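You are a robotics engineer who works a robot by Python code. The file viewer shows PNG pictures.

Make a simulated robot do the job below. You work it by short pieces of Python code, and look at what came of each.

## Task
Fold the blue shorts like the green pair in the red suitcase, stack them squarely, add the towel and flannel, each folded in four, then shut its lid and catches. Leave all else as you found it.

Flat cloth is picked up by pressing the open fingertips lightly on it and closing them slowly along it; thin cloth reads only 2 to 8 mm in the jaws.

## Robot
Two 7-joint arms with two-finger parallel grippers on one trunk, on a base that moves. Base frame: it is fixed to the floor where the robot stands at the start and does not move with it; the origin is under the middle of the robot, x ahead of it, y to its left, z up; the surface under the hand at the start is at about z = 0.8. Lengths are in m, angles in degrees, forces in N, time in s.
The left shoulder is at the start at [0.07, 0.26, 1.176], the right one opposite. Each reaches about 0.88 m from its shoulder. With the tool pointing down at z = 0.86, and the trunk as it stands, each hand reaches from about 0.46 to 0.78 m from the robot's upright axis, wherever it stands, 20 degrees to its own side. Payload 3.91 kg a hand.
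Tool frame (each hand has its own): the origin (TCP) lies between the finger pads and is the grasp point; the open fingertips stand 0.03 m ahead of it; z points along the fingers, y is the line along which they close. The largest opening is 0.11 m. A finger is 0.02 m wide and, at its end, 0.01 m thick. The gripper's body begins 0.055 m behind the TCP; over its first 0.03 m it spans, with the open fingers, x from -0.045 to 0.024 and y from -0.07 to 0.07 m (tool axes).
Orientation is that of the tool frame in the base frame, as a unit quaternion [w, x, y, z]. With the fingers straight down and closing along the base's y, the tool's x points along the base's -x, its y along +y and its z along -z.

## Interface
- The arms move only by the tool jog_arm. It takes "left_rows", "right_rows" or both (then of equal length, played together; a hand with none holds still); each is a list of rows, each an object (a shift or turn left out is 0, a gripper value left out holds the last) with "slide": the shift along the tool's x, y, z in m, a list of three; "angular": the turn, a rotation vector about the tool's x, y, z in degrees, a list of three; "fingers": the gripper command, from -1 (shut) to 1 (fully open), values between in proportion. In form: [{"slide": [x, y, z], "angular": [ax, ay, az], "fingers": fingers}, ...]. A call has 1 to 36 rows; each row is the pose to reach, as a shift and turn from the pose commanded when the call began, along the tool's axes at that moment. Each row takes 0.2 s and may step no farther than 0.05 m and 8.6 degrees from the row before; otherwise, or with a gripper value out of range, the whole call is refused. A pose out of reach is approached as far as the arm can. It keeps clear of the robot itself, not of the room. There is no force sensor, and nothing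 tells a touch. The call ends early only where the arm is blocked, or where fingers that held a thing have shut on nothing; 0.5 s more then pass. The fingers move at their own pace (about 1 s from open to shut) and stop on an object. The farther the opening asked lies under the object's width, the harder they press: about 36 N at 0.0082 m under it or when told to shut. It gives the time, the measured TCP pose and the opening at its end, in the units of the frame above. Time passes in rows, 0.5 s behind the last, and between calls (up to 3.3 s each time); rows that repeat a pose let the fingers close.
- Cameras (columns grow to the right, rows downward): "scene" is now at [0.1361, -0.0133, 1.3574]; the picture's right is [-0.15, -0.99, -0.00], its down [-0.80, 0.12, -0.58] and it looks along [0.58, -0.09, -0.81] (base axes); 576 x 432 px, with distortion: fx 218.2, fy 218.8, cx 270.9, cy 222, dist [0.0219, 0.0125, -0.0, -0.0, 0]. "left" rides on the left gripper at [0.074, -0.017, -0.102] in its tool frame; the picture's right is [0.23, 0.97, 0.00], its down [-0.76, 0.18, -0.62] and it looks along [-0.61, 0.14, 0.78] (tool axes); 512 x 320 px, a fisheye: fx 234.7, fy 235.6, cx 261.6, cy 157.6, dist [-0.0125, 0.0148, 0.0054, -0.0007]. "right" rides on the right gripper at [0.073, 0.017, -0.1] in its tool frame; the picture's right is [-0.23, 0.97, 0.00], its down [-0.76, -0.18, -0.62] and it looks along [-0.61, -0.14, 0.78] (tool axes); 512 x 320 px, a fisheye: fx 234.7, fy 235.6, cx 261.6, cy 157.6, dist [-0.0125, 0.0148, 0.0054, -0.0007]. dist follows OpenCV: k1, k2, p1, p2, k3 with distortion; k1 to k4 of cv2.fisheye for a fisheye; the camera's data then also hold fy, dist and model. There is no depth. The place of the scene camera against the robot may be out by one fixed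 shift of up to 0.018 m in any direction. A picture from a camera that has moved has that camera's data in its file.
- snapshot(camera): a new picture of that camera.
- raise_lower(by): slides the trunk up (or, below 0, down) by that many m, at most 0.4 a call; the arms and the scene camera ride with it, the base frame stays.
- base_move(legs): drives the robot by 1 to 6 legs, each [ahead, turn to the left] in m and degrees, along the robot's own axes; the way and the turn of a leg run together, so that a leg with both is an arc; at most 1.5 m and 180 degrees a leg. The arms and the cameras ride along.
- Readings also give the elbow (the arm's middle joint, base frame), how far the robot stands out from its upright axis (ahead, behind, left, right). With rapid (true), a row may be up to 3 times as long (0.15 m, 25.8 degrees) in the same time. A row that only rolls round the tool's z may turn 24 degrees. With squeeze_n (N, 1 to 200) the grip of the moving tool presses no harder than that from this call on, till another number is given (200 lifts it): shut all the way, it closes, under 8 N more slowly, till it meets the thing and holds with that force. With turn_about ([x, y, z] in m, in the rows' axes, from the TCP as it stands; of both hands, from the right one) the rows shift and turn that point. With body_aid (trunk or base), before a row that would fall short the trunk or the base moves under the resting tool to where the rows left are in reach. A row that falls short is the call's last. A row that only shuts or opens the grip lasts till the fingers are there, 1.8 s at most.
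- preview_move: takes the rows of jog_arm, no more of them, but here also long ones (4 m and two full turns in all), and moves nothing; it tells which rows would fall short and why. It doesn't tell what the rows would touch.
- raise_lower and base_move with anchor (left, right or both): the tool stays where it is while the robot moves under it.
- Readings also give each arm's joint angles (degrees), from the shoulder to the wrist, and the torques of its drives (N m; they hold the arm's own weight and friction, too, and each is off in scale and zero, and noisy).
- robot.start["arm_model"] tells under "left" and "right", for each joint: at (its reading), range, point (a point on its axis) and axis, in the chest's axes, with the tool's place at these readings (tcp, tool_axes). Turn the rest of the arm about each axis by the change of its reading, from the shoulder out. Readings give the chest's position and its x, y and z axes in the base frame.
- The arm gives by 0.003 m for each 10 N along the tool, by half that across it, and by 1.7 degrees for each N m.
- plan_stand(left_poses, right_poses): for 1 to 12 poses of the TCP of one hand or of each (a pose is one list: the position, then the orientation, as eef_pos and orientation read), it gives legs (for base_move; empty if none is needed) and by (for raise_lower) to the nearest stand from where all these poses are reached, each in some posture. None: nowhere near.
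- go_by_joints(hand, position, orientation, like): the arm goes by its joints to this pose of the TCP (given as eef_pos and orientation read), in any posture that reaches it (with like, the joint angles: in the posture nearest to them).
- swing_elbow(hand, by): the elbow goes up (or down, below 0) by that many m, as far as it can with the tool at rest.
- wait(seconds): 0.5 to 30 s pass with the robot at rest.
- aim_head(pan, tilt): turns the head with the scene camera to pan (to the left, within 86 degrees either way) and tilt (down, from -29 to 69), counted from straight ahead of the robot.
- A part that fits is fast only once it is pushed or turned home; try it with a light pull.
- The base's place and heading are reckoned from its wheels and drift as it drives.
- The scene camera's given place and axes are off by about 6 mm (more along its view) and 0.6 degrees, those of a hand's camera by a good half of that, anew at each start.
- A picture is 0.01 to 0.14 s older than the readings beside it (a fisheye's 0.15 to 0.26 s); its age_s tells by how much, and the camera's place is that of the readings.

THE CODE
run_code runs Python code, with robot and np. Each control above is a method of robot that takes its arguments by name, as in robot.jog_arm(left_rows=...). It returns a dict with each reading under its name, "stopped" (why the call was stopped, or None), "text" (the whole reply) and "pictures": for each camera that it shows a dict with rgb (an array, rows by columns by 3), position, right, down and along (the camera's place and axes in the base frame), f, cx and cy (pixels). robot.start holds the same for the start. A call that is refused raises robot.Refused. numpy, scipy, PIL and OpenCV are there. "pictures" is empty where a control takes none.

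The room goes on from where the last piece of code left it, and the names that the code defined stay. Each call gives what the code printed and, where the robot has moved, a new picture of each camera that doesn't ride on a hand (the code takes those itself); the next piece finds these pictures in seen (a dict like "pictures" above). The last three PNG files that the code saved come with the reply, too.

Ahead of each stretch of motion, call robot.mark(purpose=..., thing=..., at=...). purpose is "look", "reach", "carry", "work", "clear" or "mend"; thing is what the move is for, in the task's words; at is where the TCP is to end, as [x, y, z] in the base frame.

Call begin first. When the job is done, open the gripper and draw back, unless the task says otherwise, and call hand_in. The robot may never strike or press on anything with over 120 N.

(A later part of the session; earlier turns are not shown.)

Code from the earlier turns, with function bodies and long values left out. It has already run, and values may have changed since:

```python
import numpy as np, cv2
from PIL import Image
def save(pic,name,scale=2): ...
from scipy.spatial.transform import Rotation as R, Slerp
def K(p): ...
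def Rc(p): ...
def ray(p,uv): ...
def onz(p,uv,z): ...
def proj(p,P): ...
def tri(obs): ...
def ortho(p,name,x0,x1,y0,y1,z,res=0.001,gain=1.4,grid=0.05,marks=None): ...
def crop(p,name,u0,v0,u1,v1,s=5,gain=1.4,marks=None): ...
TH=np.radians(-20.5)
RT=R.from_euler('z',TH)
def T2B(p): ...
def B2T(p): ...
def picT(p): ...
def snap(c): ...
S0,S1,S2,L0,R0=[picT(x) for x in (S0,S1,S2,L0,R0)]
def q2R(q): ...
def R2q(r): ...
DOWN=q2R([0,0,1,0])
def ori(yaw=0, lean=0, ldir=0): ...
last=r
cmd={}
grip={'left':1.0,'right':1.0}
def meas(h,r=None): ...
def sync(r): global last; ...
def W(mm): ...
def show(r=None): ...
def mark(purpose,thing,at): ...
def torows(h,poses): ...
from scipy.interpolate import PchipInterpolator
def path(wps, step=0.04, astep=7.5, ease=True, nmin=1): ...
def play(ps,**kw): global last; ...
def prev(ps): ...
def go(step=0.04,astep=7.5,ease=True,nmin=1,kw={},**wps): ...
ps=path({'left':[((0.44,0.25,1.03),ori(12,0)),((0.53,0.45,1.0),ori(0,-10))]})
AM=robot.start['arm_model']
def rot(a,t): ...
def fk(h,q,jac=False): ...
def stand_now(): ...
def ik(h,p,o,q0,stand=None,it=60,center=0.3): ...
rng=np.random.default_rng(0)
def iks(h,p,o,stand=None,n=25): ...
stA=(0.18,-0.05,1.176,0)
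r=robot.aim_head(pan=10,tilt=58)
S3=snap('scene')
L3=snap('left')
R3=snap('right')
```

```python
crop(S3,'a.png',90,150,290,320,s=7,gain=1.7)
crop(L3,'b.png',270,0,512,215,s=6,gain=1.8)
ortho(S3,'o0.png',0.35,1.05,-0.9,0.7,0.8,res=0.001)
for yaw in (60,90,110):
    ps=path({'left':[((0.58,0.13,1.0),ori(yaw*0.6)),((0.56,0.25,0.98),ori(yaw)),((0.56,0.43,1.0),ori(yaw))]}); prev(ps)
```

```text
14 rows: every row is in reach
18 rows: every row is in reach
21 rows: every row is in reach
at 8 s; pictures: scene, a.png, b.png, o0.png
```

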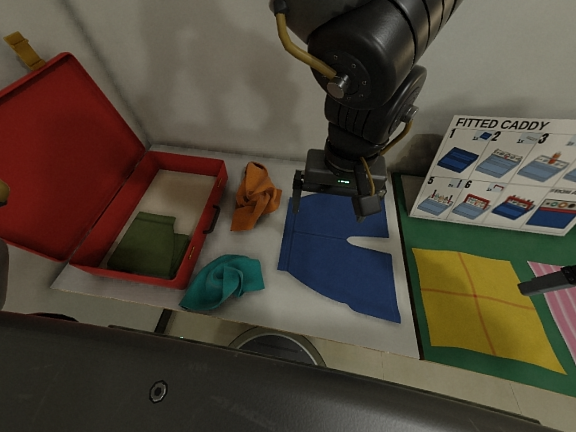

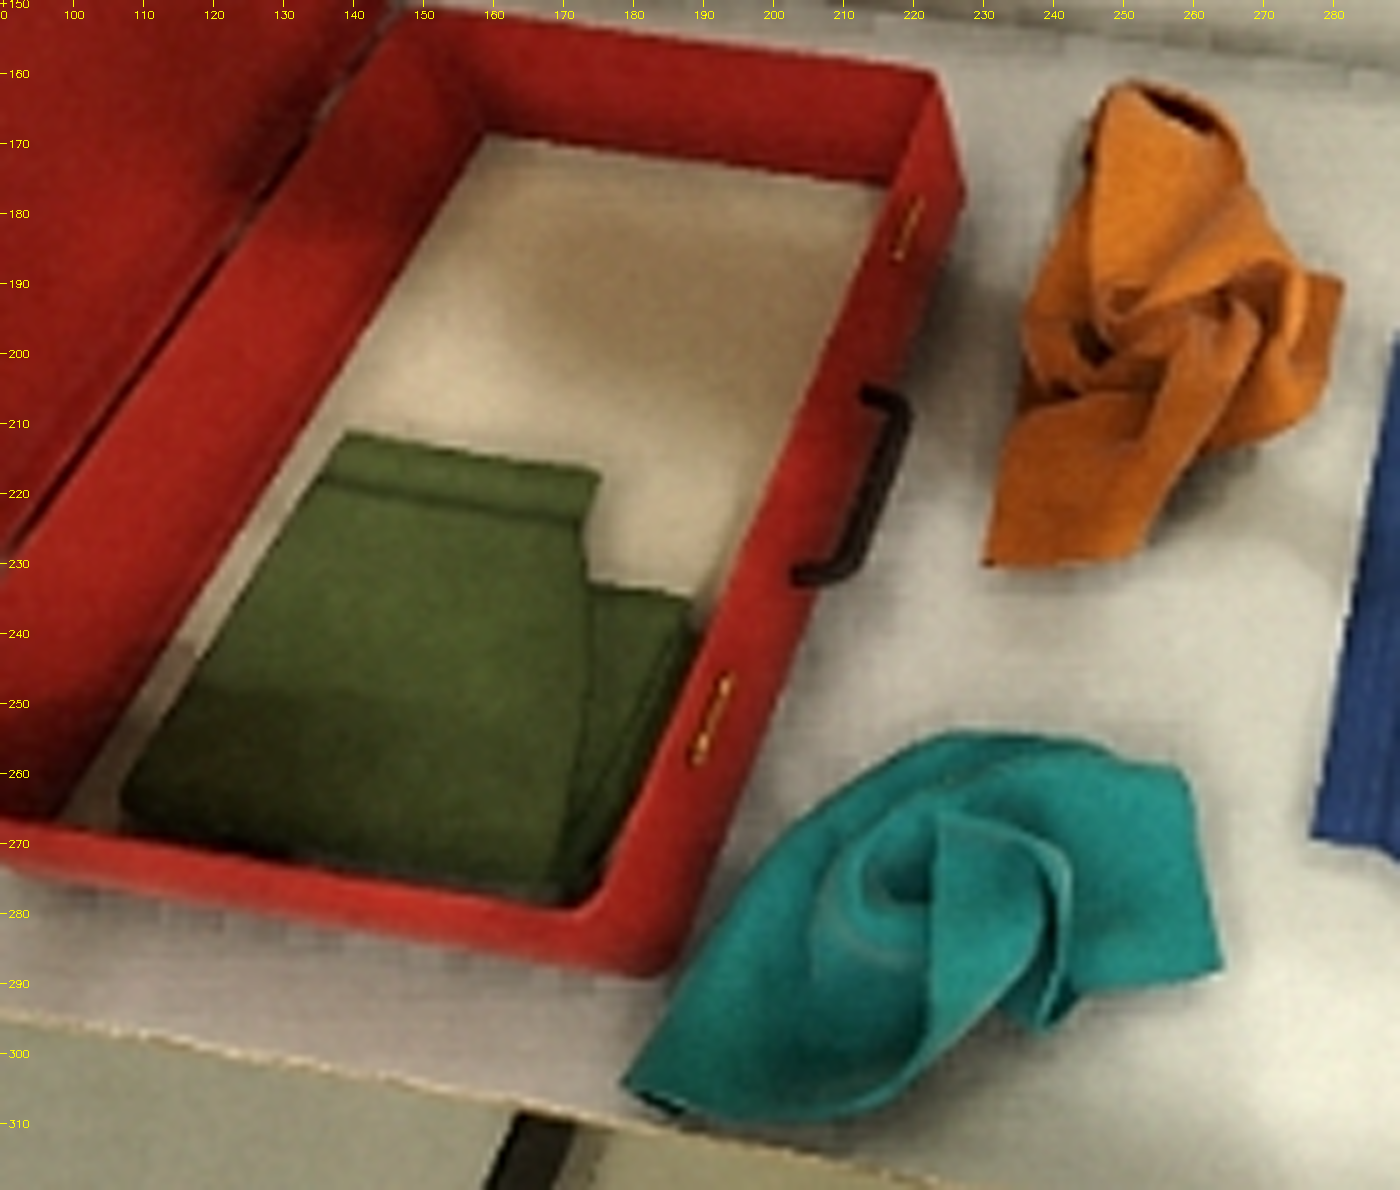

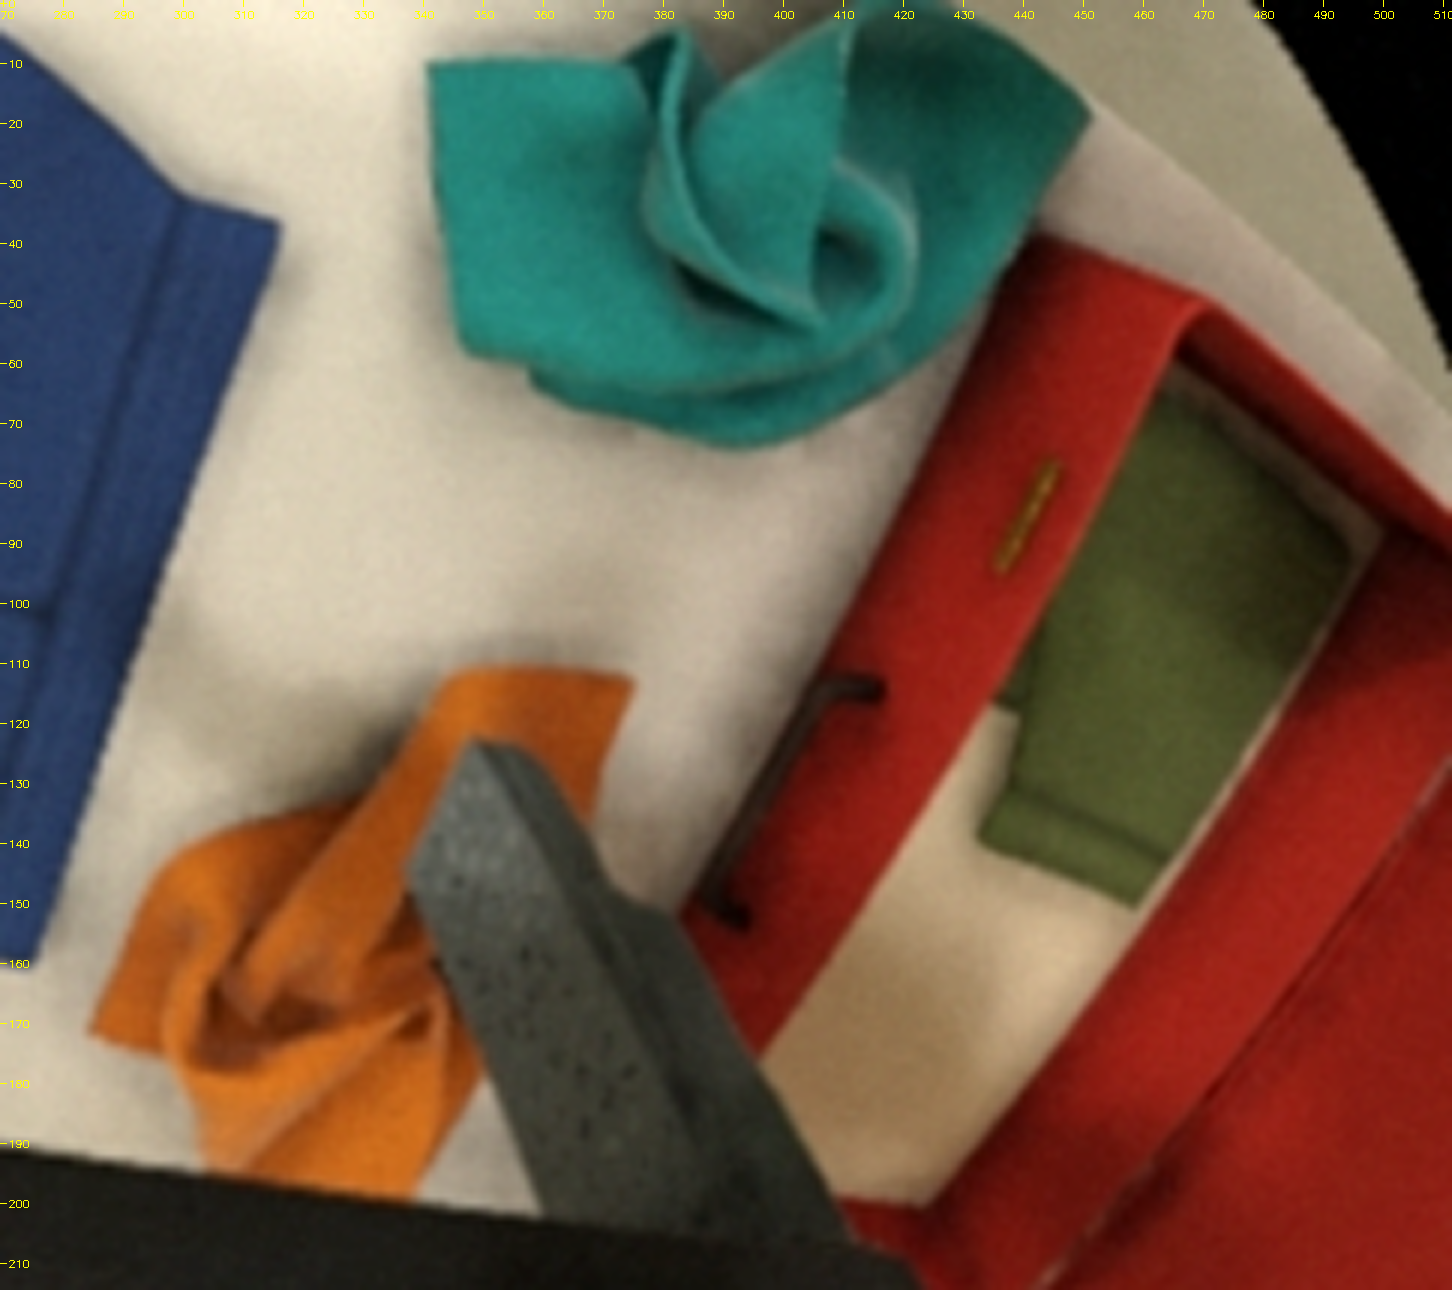

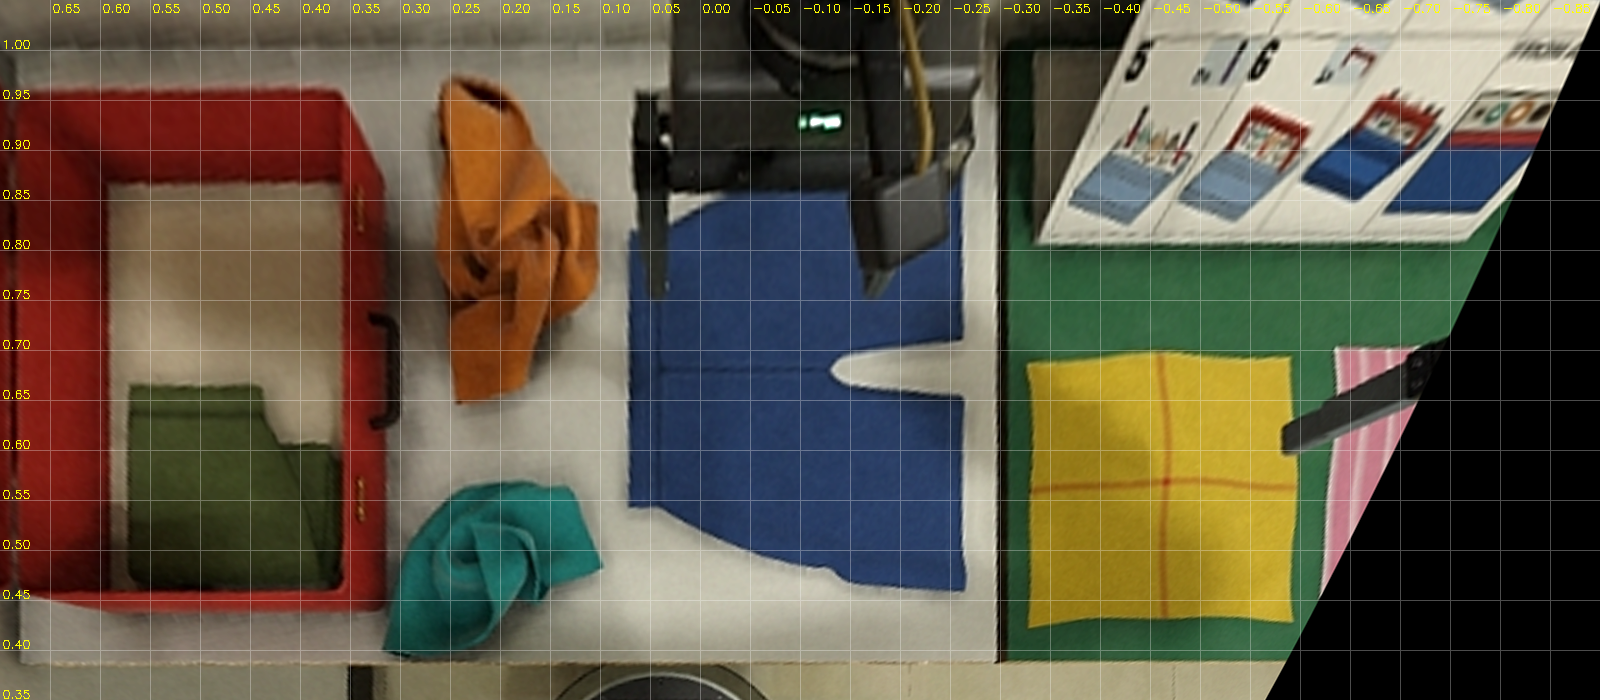

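```python
mark('look','green pair in the red suitcase',(0.65,0.41,0.925))
ps=path({'left':[((0.63,0.17,0.97),ori(90),W(70))]}); prev(ps)
ps2=path({'left':[((0.63,0.17,0.97),ori(90),W(70)),((0.65,0.33,0.97),ori(125,10,146)),((0.65,0.41,0.925),ori(146,20,146))]}); pr=prev(ps2)
r=play(ps); show()
L4=snap('left'); crop(L4,'a.png',0,0,512,220,s=3,gain=1.7)
```

```text
13 rows: every row is in reach
21 rows: every row is in reach
left p [0.6298 0.1699 0.9696] err [-0.2 -0.1 -0.4] z [ 0. -0. -1.] y [-1. -0. -0.] w 0.0711 q [113.1, 13.7, -127.1, 119.5, -52.3, 5.1, -79.8] elb [0.61 0.36 1.38]
right p [ 0.5115 -0.4341  1.038 ] err [-0.2 -0.2  0. ] z [-0.  0. -1.] y [-0.  1.  0.] w 0.1098 q [-17.3, 112.2, 11.3, 135.5, -69.8, 9.7, 142.7] elb [ 0.33 -0.57  1.38]
base [0.19  0.034] -0.1 chest z 1.2455 t 11.3 stopped None
at 11 s; pictures: scene, a.png
```

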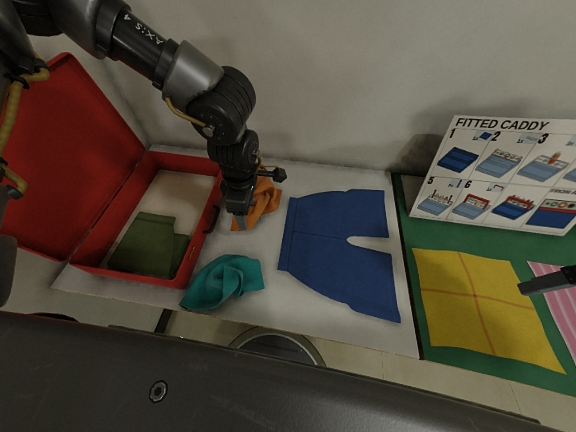

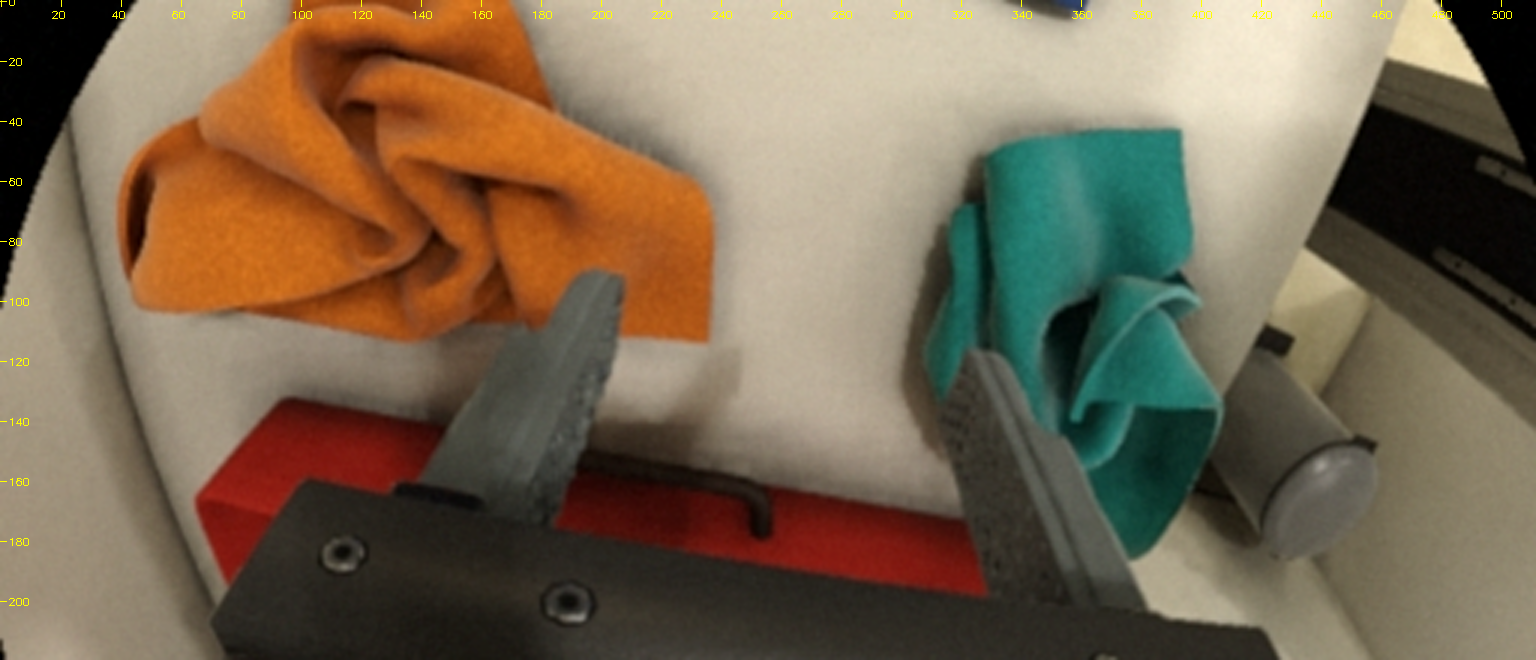

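```python
S4=snap('scene')
r=go(left=[((0.65,0.33,0.97),ori(125,10,146)),((0.65,0.41,0.925),ori(146,20,146))]); show()
L5=snap('left'); crop(L5,'a.png',40,0,480,220,s=4,gain=2.2)
ortho(L5,'o.png',0.42,0.75,0.3,0.65,0.812,res=0.0004,gain=2.2)
```

```text
left p [0.6502 0.41   0.9249] err [ 0.2 -0.  -0.1] z [-0.29  0.19 -0.94] y [-0.56 -0.83  0.  ] w 0.0711 q [105.7, 33.9, -135.3, 99.3, -70.6, 16.7, -65.1] elb [0.58 0.49 1.31]
right p [ 0.5117 -0.434   1.0379] err [ 0.   0.  -0.1] z [-0.  0. -1.] y [-0.  1.  0.] w 0.1098 q [-17.4, 112.2, 11.3, 135.5, -69.7, 9.6, 142.7] elb [ 0.33 -0.57  1.38]
base [0.19  0.034] -0.1 chest z 1.2459 t 13.6 stopped None
at 14 s; pictures: scene, a.png, o.png
```

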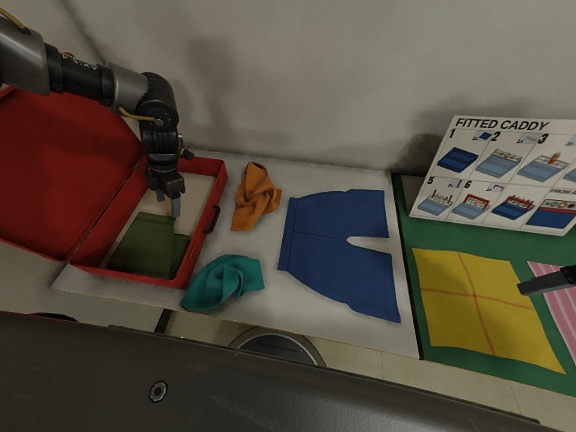

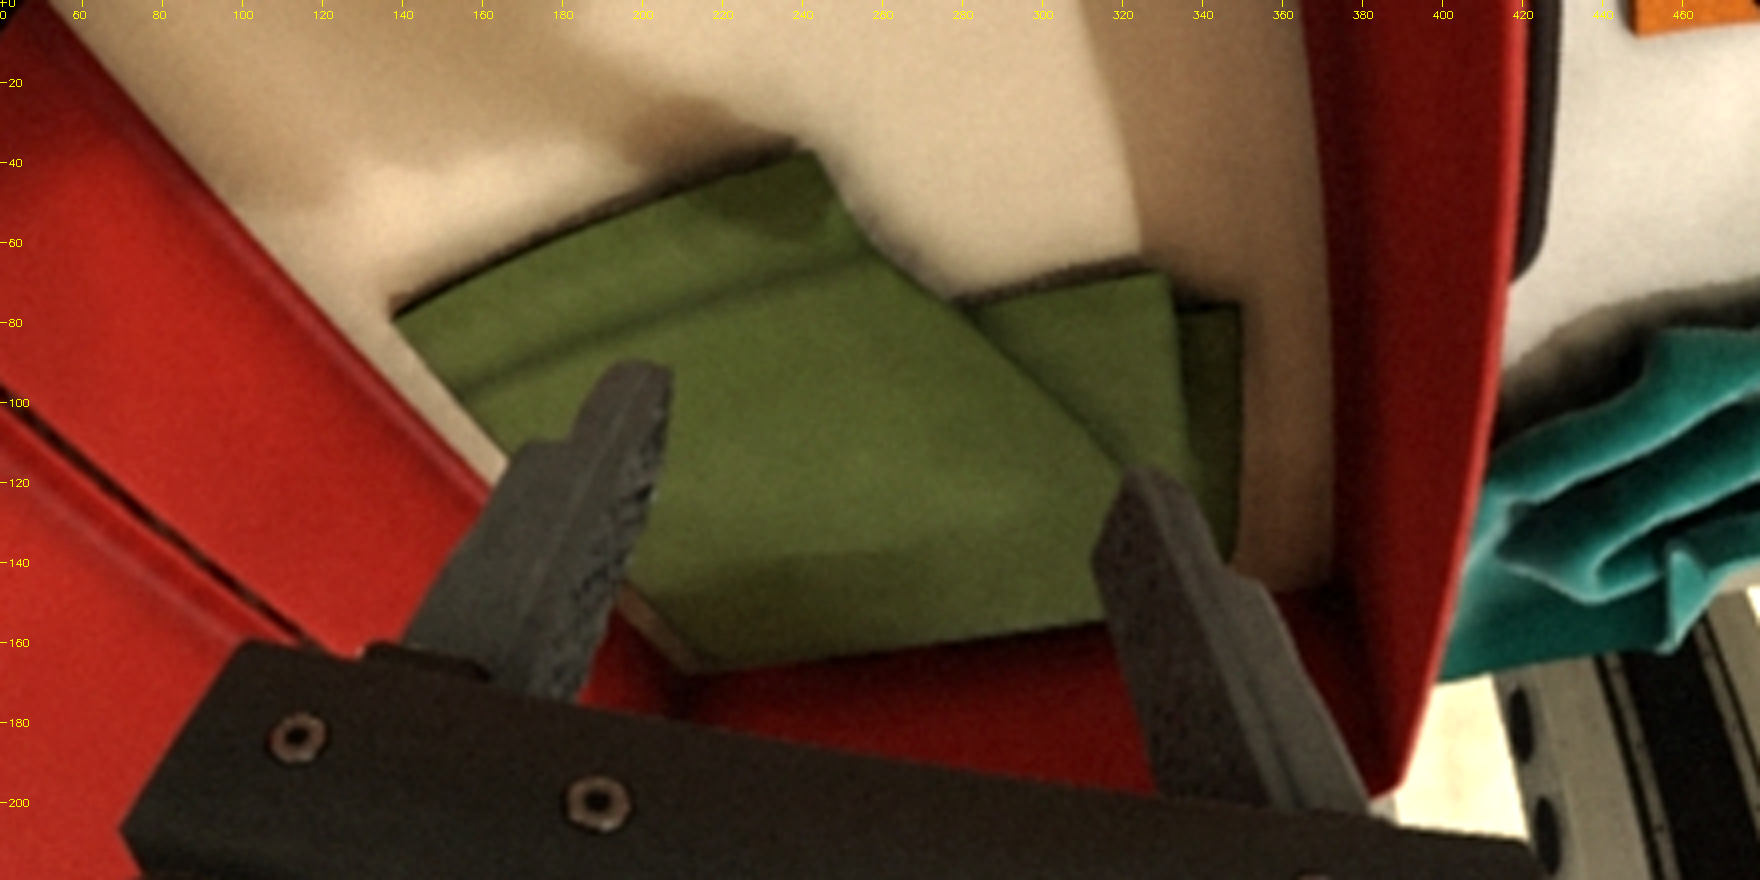

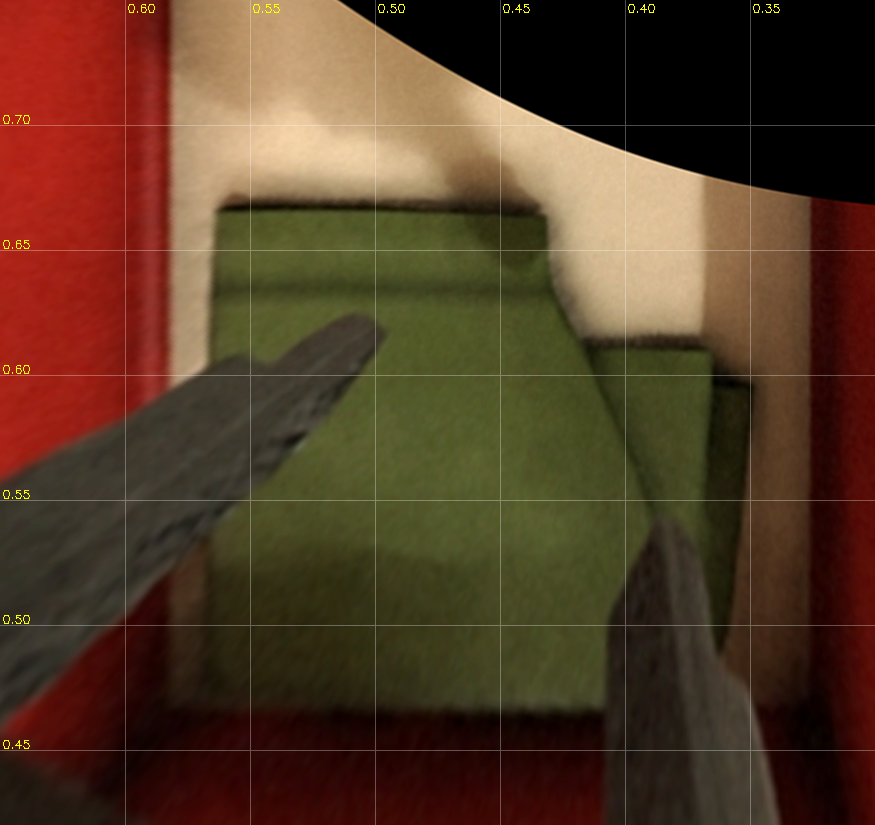

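```python
S5=snap('scene'); R5=snap('right')
def bluemask(p):
    a=p['rgb'].astype(float); return (a[...,2]-a[...,0])/(a.sum(2)+10)
ims=[]
for p in (S5,L3,R5):
    ortho(p,'t.png',0.42,0.95,-0.32,0.13,0.803,res=0.0008,gain=1.6); ims.append(np.array(Image.open('t.png')))
Image.fromarray(np.hstack(ims)).save('a.png')
ims=[]
for p in (S4,L3,L4):
    ortho(p,'t.png',0.38,1.0,0.0,0.45,0.803,res=0.0008,gain=1.6); ims.append(np.array(Image.open('t.png')))
Image.fromarray(np.hstack(ims)).save('b.png')
print('orange corner',tri([(L3,(375.3,112.6)),(L4,(236,113.5)),(L5,(448,8.5)),(R0,(474,194))]),onz(S4,[(229.8,230.2)],0.803))
print('teal corner',tri([(L3,(340.6,10)),(L4,(393.5,42.3)),(L0,(230.5,110)),(R0,(480.5,130.5))]),onz(S4,[(264.3,287.8)],0.803))
print('green waist L',tri([(L3,(459,151)),(L5,(137,79.5))]),tri([(S4,(139,211.3)),(L5,(137,79.5))]))
print('green waist R',tri([(L3,(432,139.5)),(L5,(243,37))]),tri([(S4,(175.3,216.8)),(L5,(243,37))]))
print('sign top',tri([(S0,(452,78)),(S5,(454.5,115))]),onz(S5,[(409,216.5)],0.8))
```

```text
orange corner (array([0.64877291, 0.24222909, 0.79867659]), [0.0055, 0.0007, 0.0018, 0.0045]) [[0.64522854 0.24331579 0.803     ]]
teal corner (array([0.48327484, 0.0947404 , 0.79937574]), [0.005, 0.0029, 0.0024, 0.0056]) [[0.48267284 0.0968652  0.803     ]]
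green waist L (array([0.66135308, 0.57550424, 0.80265173]), [0.0015, 0.0015]) (array([0.66323423, 0.56906628, 0.80422053]), [0.0019, 0.0019])
green waist R (array([0.65843364, 0.43593644, 0.80531533]), [0.0027, 0.0027]) (array([0.66104385, 0.43430034, 0.80715905]), [0.0012, 0.0012])
sign top (array([ 0.94982943, -0.3308825 ,  1.0674167 ]), [0.0001, 0.0001]) [[ 0.80531702 -0.33778664  0.8       ]]
at 14 s; pictures: a.png, t.png, b.png
```

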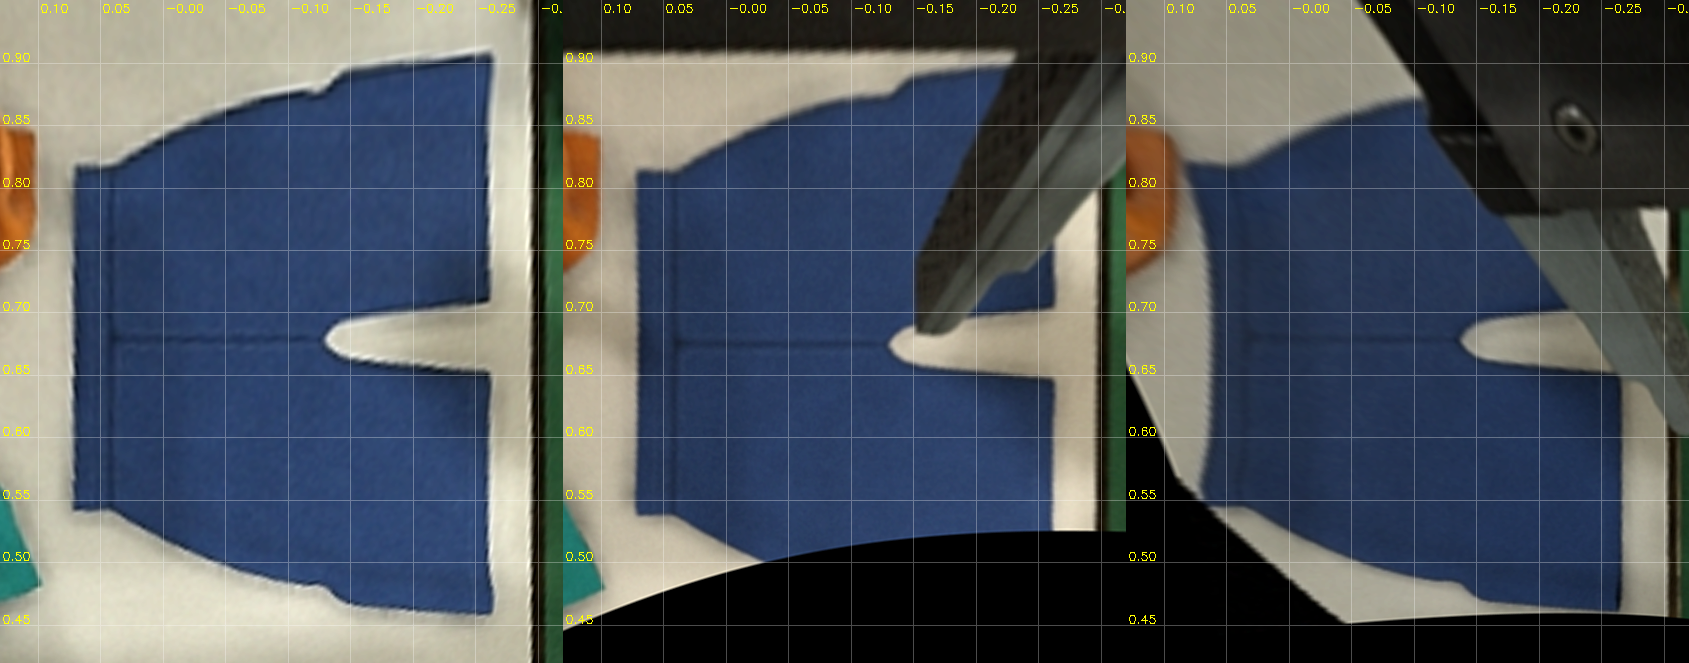

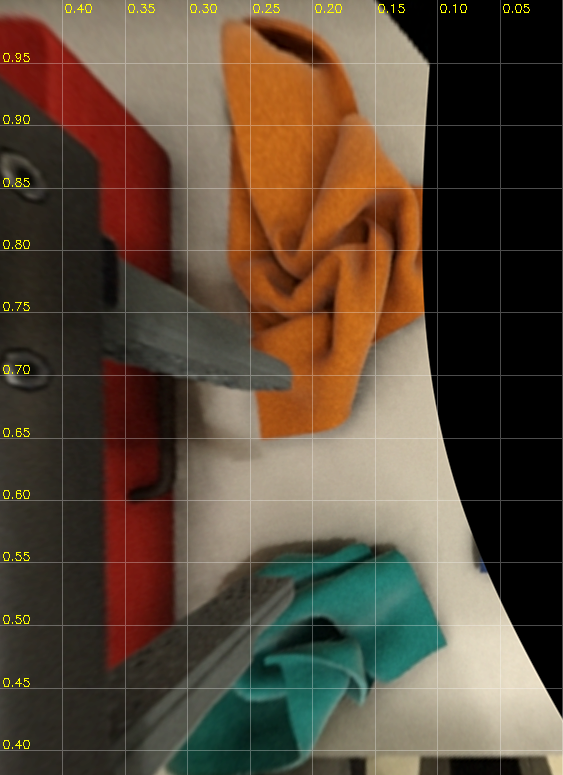

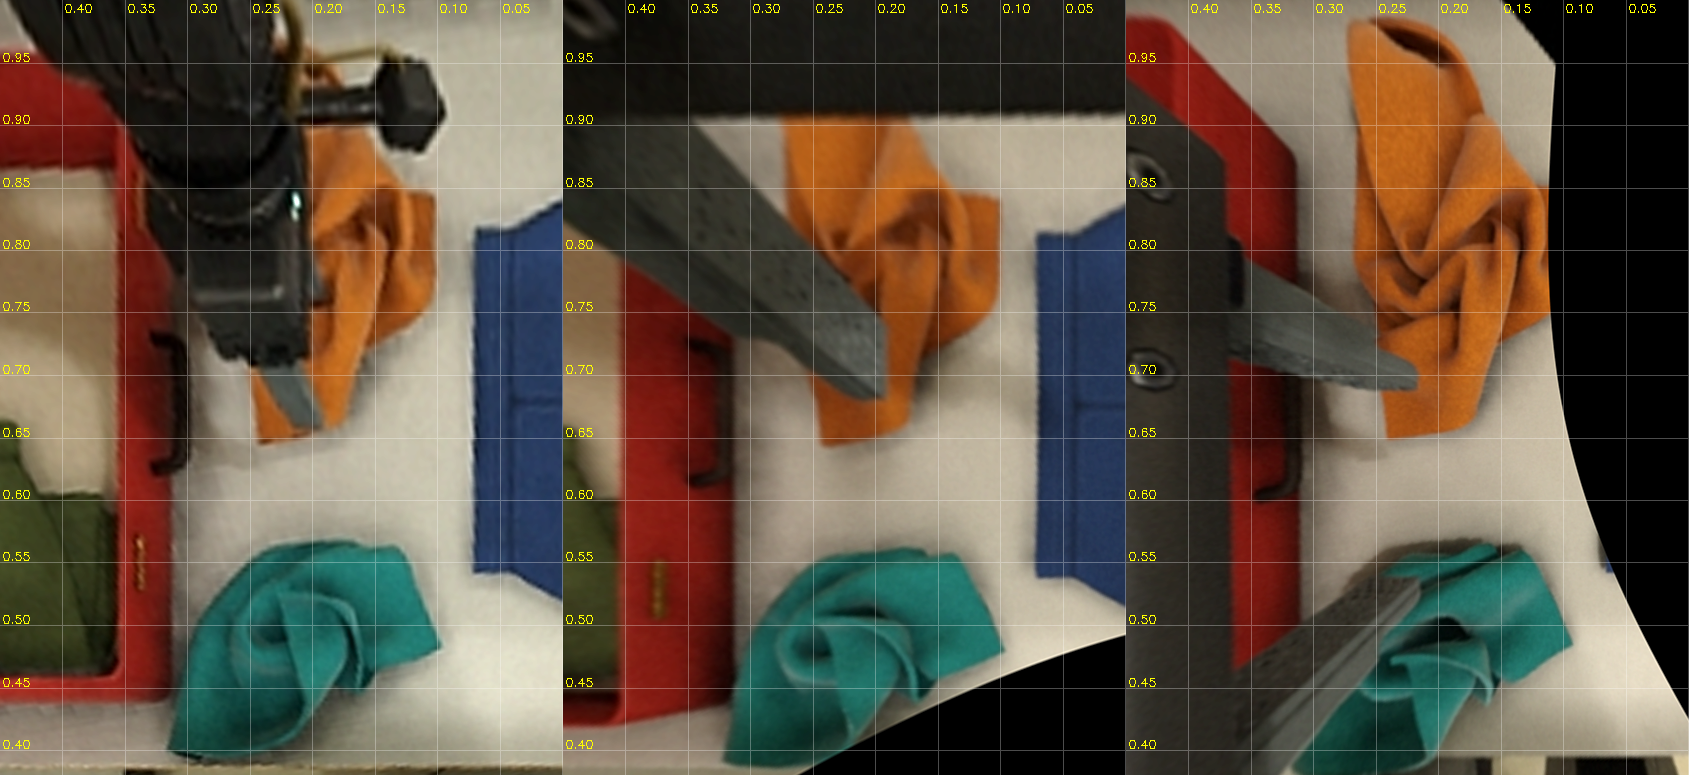

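```python
def tcp(F,o): return np.array(F,float)-0.03*o.as_matrix()[:,2]
def wp(F,o,g=None): return (tcp(F,o),o,g)
def tip(h): 
    p,o=meas(h); return p+0.03*o.as_matrix()[:,2]
ZT=0.80; UC=0.679
appL=[wp((0.68,0.37,0.94),ori(155,12,146),W(55)),wp((0.73,0.24,0.94),ori(170,4,146)),wp((0.78,0.10,0.91),ori(180)),wp((0.802,0.0285,0.84),ori(180))]
appR=[wp((0.58,-0.38,0.99),ori(60),W(55)),wp((0.68,-0.30,0.96),ori(125)),wp((0.81,-0.24,0.91),ori(175)),wp((0.888,-0.2215,0.84),ori(180))]
def arc(r,v,lam=50,n=9,short=0.024,h_end=0.022,k=0.96):
    out=[]
    for t in np.linspace(0,1,n+1)[1:]:
        th=np.pi*t; rr=r if th<np.pi/2 else r-short
        out.append(wp((UC+rr*np.cos(th)-0.004*np.sin(th),v,ZT+k*r*np.sin(th)+h_end*max(0,-np.cos(th))**2),ori(180,lam*min(1,t*1.25))))
    return out
fl=[wp((0.802,0.003,0.80),ori(180))]+arc(0.123,0.003); fr=[wp((0.888,-0.196,0.80),ori(180))]+arc(0.209,-0.196)
pr=prev(path({'left':appL,'right':appR}))
pr=prev(path({'left':appL+fl,'right':appR+fr}))
```

```text
27 rows: right hand would fall short: row 21, 22, 23, 24, 25, 26, 27 (row 21: joint 1, 2 at its end (1 is at the shoulder); short by 0.024 m and 7.0 degrees; another posture of the arm reaches the last pose; with body_aid the robot looks for a place from which the rows are in reach)
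44 rows: left hand would fall short: row 31, 32, 33, 34, 35, 36 (row 31: joint 2, 5 at its end (1 is at the shoulder); short by 0.003 m and 1.0 degrees; another posture of the arm reaches the last pose; with body_aid the robot looks for a place from which the rows are in reach)
right hand would fall short: row 17, 18, 19, 20, 21, 22, 23, 24, 25, 26, 27, 28, 30, 31, 32, 33, 34, 35, 36 (row 17: joint 1, 2 at its end (1 is at the shoulder); short by 0.022 m and 7.0 degrees; another posture of the arm reaches the last pose; with body_aid the robot looks for a place from which the rows are in reach)
at 14 s; pictures: scene
```

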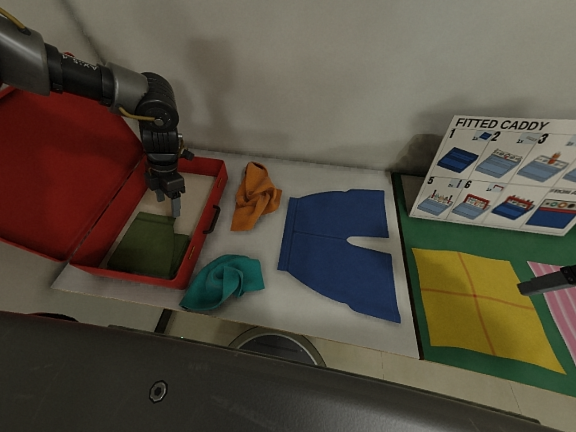

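```python
def swivel(h,pts):
    S=pts[1]; Wp=pts[4]; E=pts[3]; n=(Wp-S)/np.linalg.norm(Wp-S)
    dn=np.array([0,0,-1.])-0.5*np.array([1.,0,0]); dn=dn-n*(dn@n); dn/=np.linalg.norm(dn); out=np.cross(dn,n)
    out=out*(-1 if h=='left' else 1)
    e=E-S; return np.degrees(np.arctan2(e@out,e@dn))
def manifold(h,p,o,stand=None,q0=None):
    st=stand or stand_now(); Rz=R.from_euler('z',st[3],degrees=True)
    pc=Rz.inv().apply(np.array(p)-np.array(st[:3])); oc=(Rz.inv()*o).as_matrix()
    def corr(q,n=3):
        for k in range(n):
            P,O,pts,J=fk(h,q,True); e=np.r_[pc-P,R.from_matrix(oc@O.T).as_rotvec()*0.3]; J[3:]*=0.3
            dq=np.degrees(J.T@np.linalg.solve(J@J.T+1e-6*np.eye(6),e)); q=q+dq*min(1,20/max(1e-9,np.abs(dq).max()))
        return q,np.linalg.norm(e),J,pts
    q,e,J,pts=corr(np.array(q0 if q0 is not None else [50,40,-40,80,-50 ,-30,0.]),40)
    if e>0.002: return []
    res=[]; rg=np.array(AM[h]['range'])
    for sg in (1,-1):
        qq=q.copy(); nprev=None; Jc=J
        for i in range(45):
            nv=np.linalg.svd(Jc)[2][-1]
            if nprev is None: nv=nv*sg
            elif nv@nprev<0: nv=-nv
            nprev=nv; qq,e,Jc,pts=corr(qq+nv*8,2)
            for alt in (0,1):
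                w=qq.copy()
                if alt: w[0]+=180; w[1]=180-w[1]; w[2]+=180
                w=(w+180)%360-180
                m=np.minimum(w-rg[:,0],rg[:,1]-w).min()
                if m>0 and e<0.004: res.append((swivel(h,pts),m,w,Rz.apply(pts[3])+np.array(st[:3])))
    res.sort(key=lambda x:x[0]); return res
def bar(h,p,o,stand=None):
    res=manifold(h,p,o,stand); s=''
    for a in range(-60,210,10):
        ms=[m for sw,m,w,el in res if abs(((sw-a+180)%360)-180)<=6]
        s+='.' if not ms else str(int(min(9,max(ms)/3)))
    return s
for h in ('left','right'):
    print(h,swivel(h,fk(h,last[h+'_joint angles'])[2]))
print('swivel -60..200 by 10');
for st in [(0.19,0.034,1.246,0),(0.19,0.034,1.32,0)]:
    print(st)
    for a,b in zip(fl,fr):
        print(a[0].round(2),bar('left',a[0],a[1],st),b[0].round(2),bar('right',b[0],b[1],st))
```

```text
left 124.32855076785742
right 90.36258812527487
swivel -60..200 by 10
(0.19, 0.034, 1.246, 0)
[0.8  0.   0.83] .......111................. [ 0.89 -0.2   0.83] ...........................
[0.79 0.   0.87] ......1110...0012333221.... [ 0.87 -0.2   0.9 ] ....33233....012467740.....
[0.76 0.   0.91] ................13443320... [ 0.83 -0.2   0.96] ...............146752......
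[0.73 0.   0.93] .................0344320... [ 0.77 -0.2   1.  ] ...............036752......
[0.68 0.   0.94] ..................123210... [ 0.7  -0.2   1.02] ................03442......
[0.64 0.   0.94] ....................11..... [ 0.63 -0.2   1.02] ...........................
[0.61 0.   0.93] ........................... [ 0.56 -0.2   1.  ] ...........................
[0.58 0.   0.91] ........................... [ 0.51 -0.2   0.96] ...........................
[0.56 0.   0.88] ........................... [ 0.48 -0.2   0.91] ...........................
[0.56 0.   0.84] ............001111100...... [ 0.47 -0.2   0.84] ..............00...........
(0.19, 0.034, 1.32, 0)
[0.8  0.   0.83] .......00.................0 [ 0.89 -0.2   0.83] ...........................
[0.79 0.   0.87] .......2233222222111110.... [ 0.87 -0.2   0.9 ] 222234875433333467862......
[0.76 0.   0.91] .......233..01224444321.... [ 0.83 -0.2   0.96] ..............2469962......
[0.73 0.   0.93] ................1454331.... [ 0.77 -0.2   1.  ] ..............0358852......
[0.68 0.   0.94] .................123220.... [ 0.7  -0.2   1.02] ...............025662......
[0.64 0.   0.94] ...................010..... [ 0.63 -0.2   1.02] ...................000.....
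[0.61 0.   0.93] ........................... [ 0.56 -0.2   1.  ] ...........................
[0.58 0.   0.91] ...........1122222221...... [ 0.51 -0.2   0.96] ...........................
[0.56 0.   0.88] ...........0022233220...... [ 0.48 -0.2   0.91] .............00000.........
[0.56 0.   0.84] ............023444430...... [ 0.47 -0.2   0.84] ..000......................
at 14 s; pictures: none, as the robot has not moved
```

```python
def rx(t): return rot([1,0,0],t)
Z0={h:fk(h,[0]*7,True) for h in AM}
AX={h:np.round(Z0[h][3][3:].T) for h in AM}
print(AX)
def sol(h,pc,oc,phi):
    ax=AX[h]; P0=Z0[h][2]; S=P0[1]; W6=pc-0.19*oc[:,2]; zt=oc[:,2]
    ua=np.array([0.031,0,-0.378]); fa=np.array([-0.031,0,-0.233])
    d=(W6-S)/np.linalg.norm(W6-S); la=np.linalg.norm(ua); lf=np.linalg.norm(fa)
    for it in range(30):
        W5=W6-0.077*d; L=np.linalg.norm(W5-S); n=(W5-S)/L
        c=(L*L-la*la-lf*lf)/(2*la*lf); bad=abs(c)>1; g=np.arccos(np.clip(c,-1,1))
        q4=g+np.arctan2(0.031,0.378)+np.arctan2(0.031,0.233)
        R4=rot(ax[3],q4); w0=ua+R4@fa; n0=w0/np.linalg.norm(w0); y0=np.array([0,1.,0]); e0=np.cross(y0,n0)
        dn=np.array([-0.5,0,-1.]); dn=dn-n*(dn@n); dn/=np.linalg.norm(dn); out=np.cross(dn,n)*(-1 if h=='left' else 1)
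        e=np.cos(phi)*dn+np.sin(phi)*out
        R3=np.stack([n,e,np.cross(n,e)],1)@np.stack([n0,e0,np.cross(n0,e0)],1).T
        Rf=R3@R4; a5=Rf[:,0]; dd=zt-a5*(zt@a5); dd/=np.linalg.norm(dd)+1e-12
        if dd@(-Rf[:,2])<0: dd=-dd
        if np.linalg.norm(dd-d)<1e-4: break
        d=0.3*d+0.7*dd; d/=np.linalg.norm(d)
    else: return []
    if bad: return []
    def eul(M,a):
        i=[int(np.abs(x).argmax()) for x in a]; sg=np.array([x[k] for x,k in zip(a,i)])
        e1=R.from_matrix(M).as_euler(''.join('XYZ'[k] for k in i),degrees=True)
        e2=np.array([e1[0]+180,180-e1[1],e1[2]+180])
        return [((x*sg)+180)%360-180 for x in (e1,e2)]
    wr=[w for w in eul(Rf.T@oc@Z0[h][1].T,ax[4:]) if abs(w[0])<=90]
    return [(np.r_[s,np.degrees(q4),w],S+R3@ua) for s in eul(R3,ax[:3]) for w in wr]
def manifold(h,p,o,stand=None,phis=range(-60,210,10)):
    st=stand or stand_now(); Rz=R.from_euler('z',st[3],degrees=True)
    pc=Rz.inv().apply(np.array(p)-np.array(st[:3])); oc=(Rz.inv()*o).as_matrix(); rg=np.array(AM[h]['range']); res=[]
    for a in phis:
        best=None
        for q,E in sol(h,pc,oc,np.radians(a)):
            m=np.minimum(q-rg[:,0],rg[:,1]-q).min()
            if best is None or m>best[1]: best=(a,m,q,Rz.apply(E)+np.array(st[:3]))
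        res.append(best)
    return res
def bar(h,p,o,stand=None):
    return ''.join(' ' if b is None else '.' if b[1]<0 else str(int(min(9,b[1]/3))) for b in manifold(h,p,o,stand))
print(manifold('left',*meas('left'),phis=[124.3]),last['left_joint angles'])
print(manifold('right',*meas('right'),phis=[90.4]),last['right_joint angles'])
for st,rg_ in [((0.19,0.034,1.246,0),slice(0,6)),((0.03,0.034,1.246,0),slice(3,10)),((0.03,0.034,1.32,0),slice(3,10))]:
    print(st); print(' '*17+'-60   0        90       180')
    for a,b in list(zip(fl,fr))[rg_]:
        print('%.2f %.2f %.2f  '%tuple(a[0]),bar('left',a[0],a[1],st),'| %.2f %.2f %.2f'%tuple(b[0]),bar('right',b[0],b[1],st))
```

```text
{'left': array([[ 0., -1.,  0.],
       [ 1., -0.,  0.],
       [-0.,  0.,  1.],
       [ 0., -1.,  0.],
       [ 1.,  0.,  0.],
       [ 0., -1.,  0.],
       [-0.,  0.,  1.]]), 'right': array([[ 0., -1.,  0.],
       [-1.,  0., -0.],
       [ 0., -0., -1.],
       [-0., -1.,  0.],
       [-1., -0., -0.],
       [-0., -1.,  0.],
       [ 0., -0., -1.]])}
[(124.3, np.float64(11.48761353413343), array([ 105.87331343,   34.1988978 , -135.51238647,   99.48385897,
        -70.49627167,   16.63200967,  -65.07712553]), array([0.57926016, 0.48885586, 1.31344139]))] [105.7, 33.9, -135.3, 99.3, -70.6, 16.7, -65.1]
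[(90.4, np.float64(8.893665810088635), array([-17.98567874, 112.03970066,  11.92211166, 135.10633419,
       -69.89576401,   9.70989976, 142.26789569]), array([ 0.33333465, -0.57348498,  1.37728943]))] [-17.4, 112.2, 11.3, 135.5, -69.7, 9.6, 142.7]
(0.19, 0.034, 1.246, 0)
                 -60   0        90       180
0.80 0.00 0.83          0             ...... | 0.89 -0.20 0.83       2               .....
0.79 0.00 0.87   .....  110 ...012333220.... | 0.87 -0.20 0.90 .... 3.23 ...01235752......
0.76 0.00 0.91   ...  .0122...  .0244331.... | 0.83 -0.20 0.96  ............ .136851......
0.73 0.00 0.93   ... ...01110... .0254320... | 0.77 -0.20 1.00 .............. .25841......
0.68 0.00 0.94   ... ....0000..... .2321.... | 0.70 -0.20 1.02 ................03441......
0.64 0.00 0.94   .... .....000.......10..... | 0.63 -0.20 1.02 ................. .........
(0.03, 0.034, 1.246, 0)
                 -60   0        90       180
0.73 0.00 0.93   ....          111111110.... | 0.77 -0.20 1.00 00...402 ..0012356852......
0.68 0.00 0.94   .........31001123444321.... | 0.70 -0.20 1.02  ..011..10.. .0247841......
0.64 0.00 0.94   .......  454  .013454310... | 0.63 -0.20 1.02 ...000....0....036741......
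0.61 0.00 0.93   ........ 26664. .024321.... | 0.56 -0.20 1.00 ...010000...... .2441......
0.58 0.00 0.91   .......... 37  6  .121..... | 0.51 -0.20 0.96                         ...
0.56 0.00 0.88   ........00. 0   1 .010..... | 0.48 -0.20 0.91                            
0.56 0.00 0.84   .......01320..00001210..... | 0.47 -0.20 0.84 ...0232110.....            
(0.03, 0.034, 1.32, 0)
                 -60   0        90       180
0.73 0.00 0.93         ..022          ...... | 0.77 -0.20 1.00 001123  4333344578952......
0.68 0.00 0.94   .........15555555443320.... | 0.70 -0.20 1.02 .. .440.43  .13579841......
0.64 0.00 0.94   .........1.654445554321.... | 0.63 -0.20 1.02 . 02331..132 .1368740......
0.61 0.00 0.93   ........021.76444554310.... | 0.56 -0.20 1.00 .             .136630......
0.58 0.00 0.91   .......0120..386444320..... | 0.51 -0.20 0.96 ....                     ..
0.56 0.00 0.88   .......020..1489654210..... | 0.48 -0.20 0.91 ...02210.....012.          
0.56 0.00 0.84   .......1...1478886421...... | 0.47 -0.20 0.84 ...020....12457864310.  ...
at 14 s; pictures: none, as the robot has not moved
```

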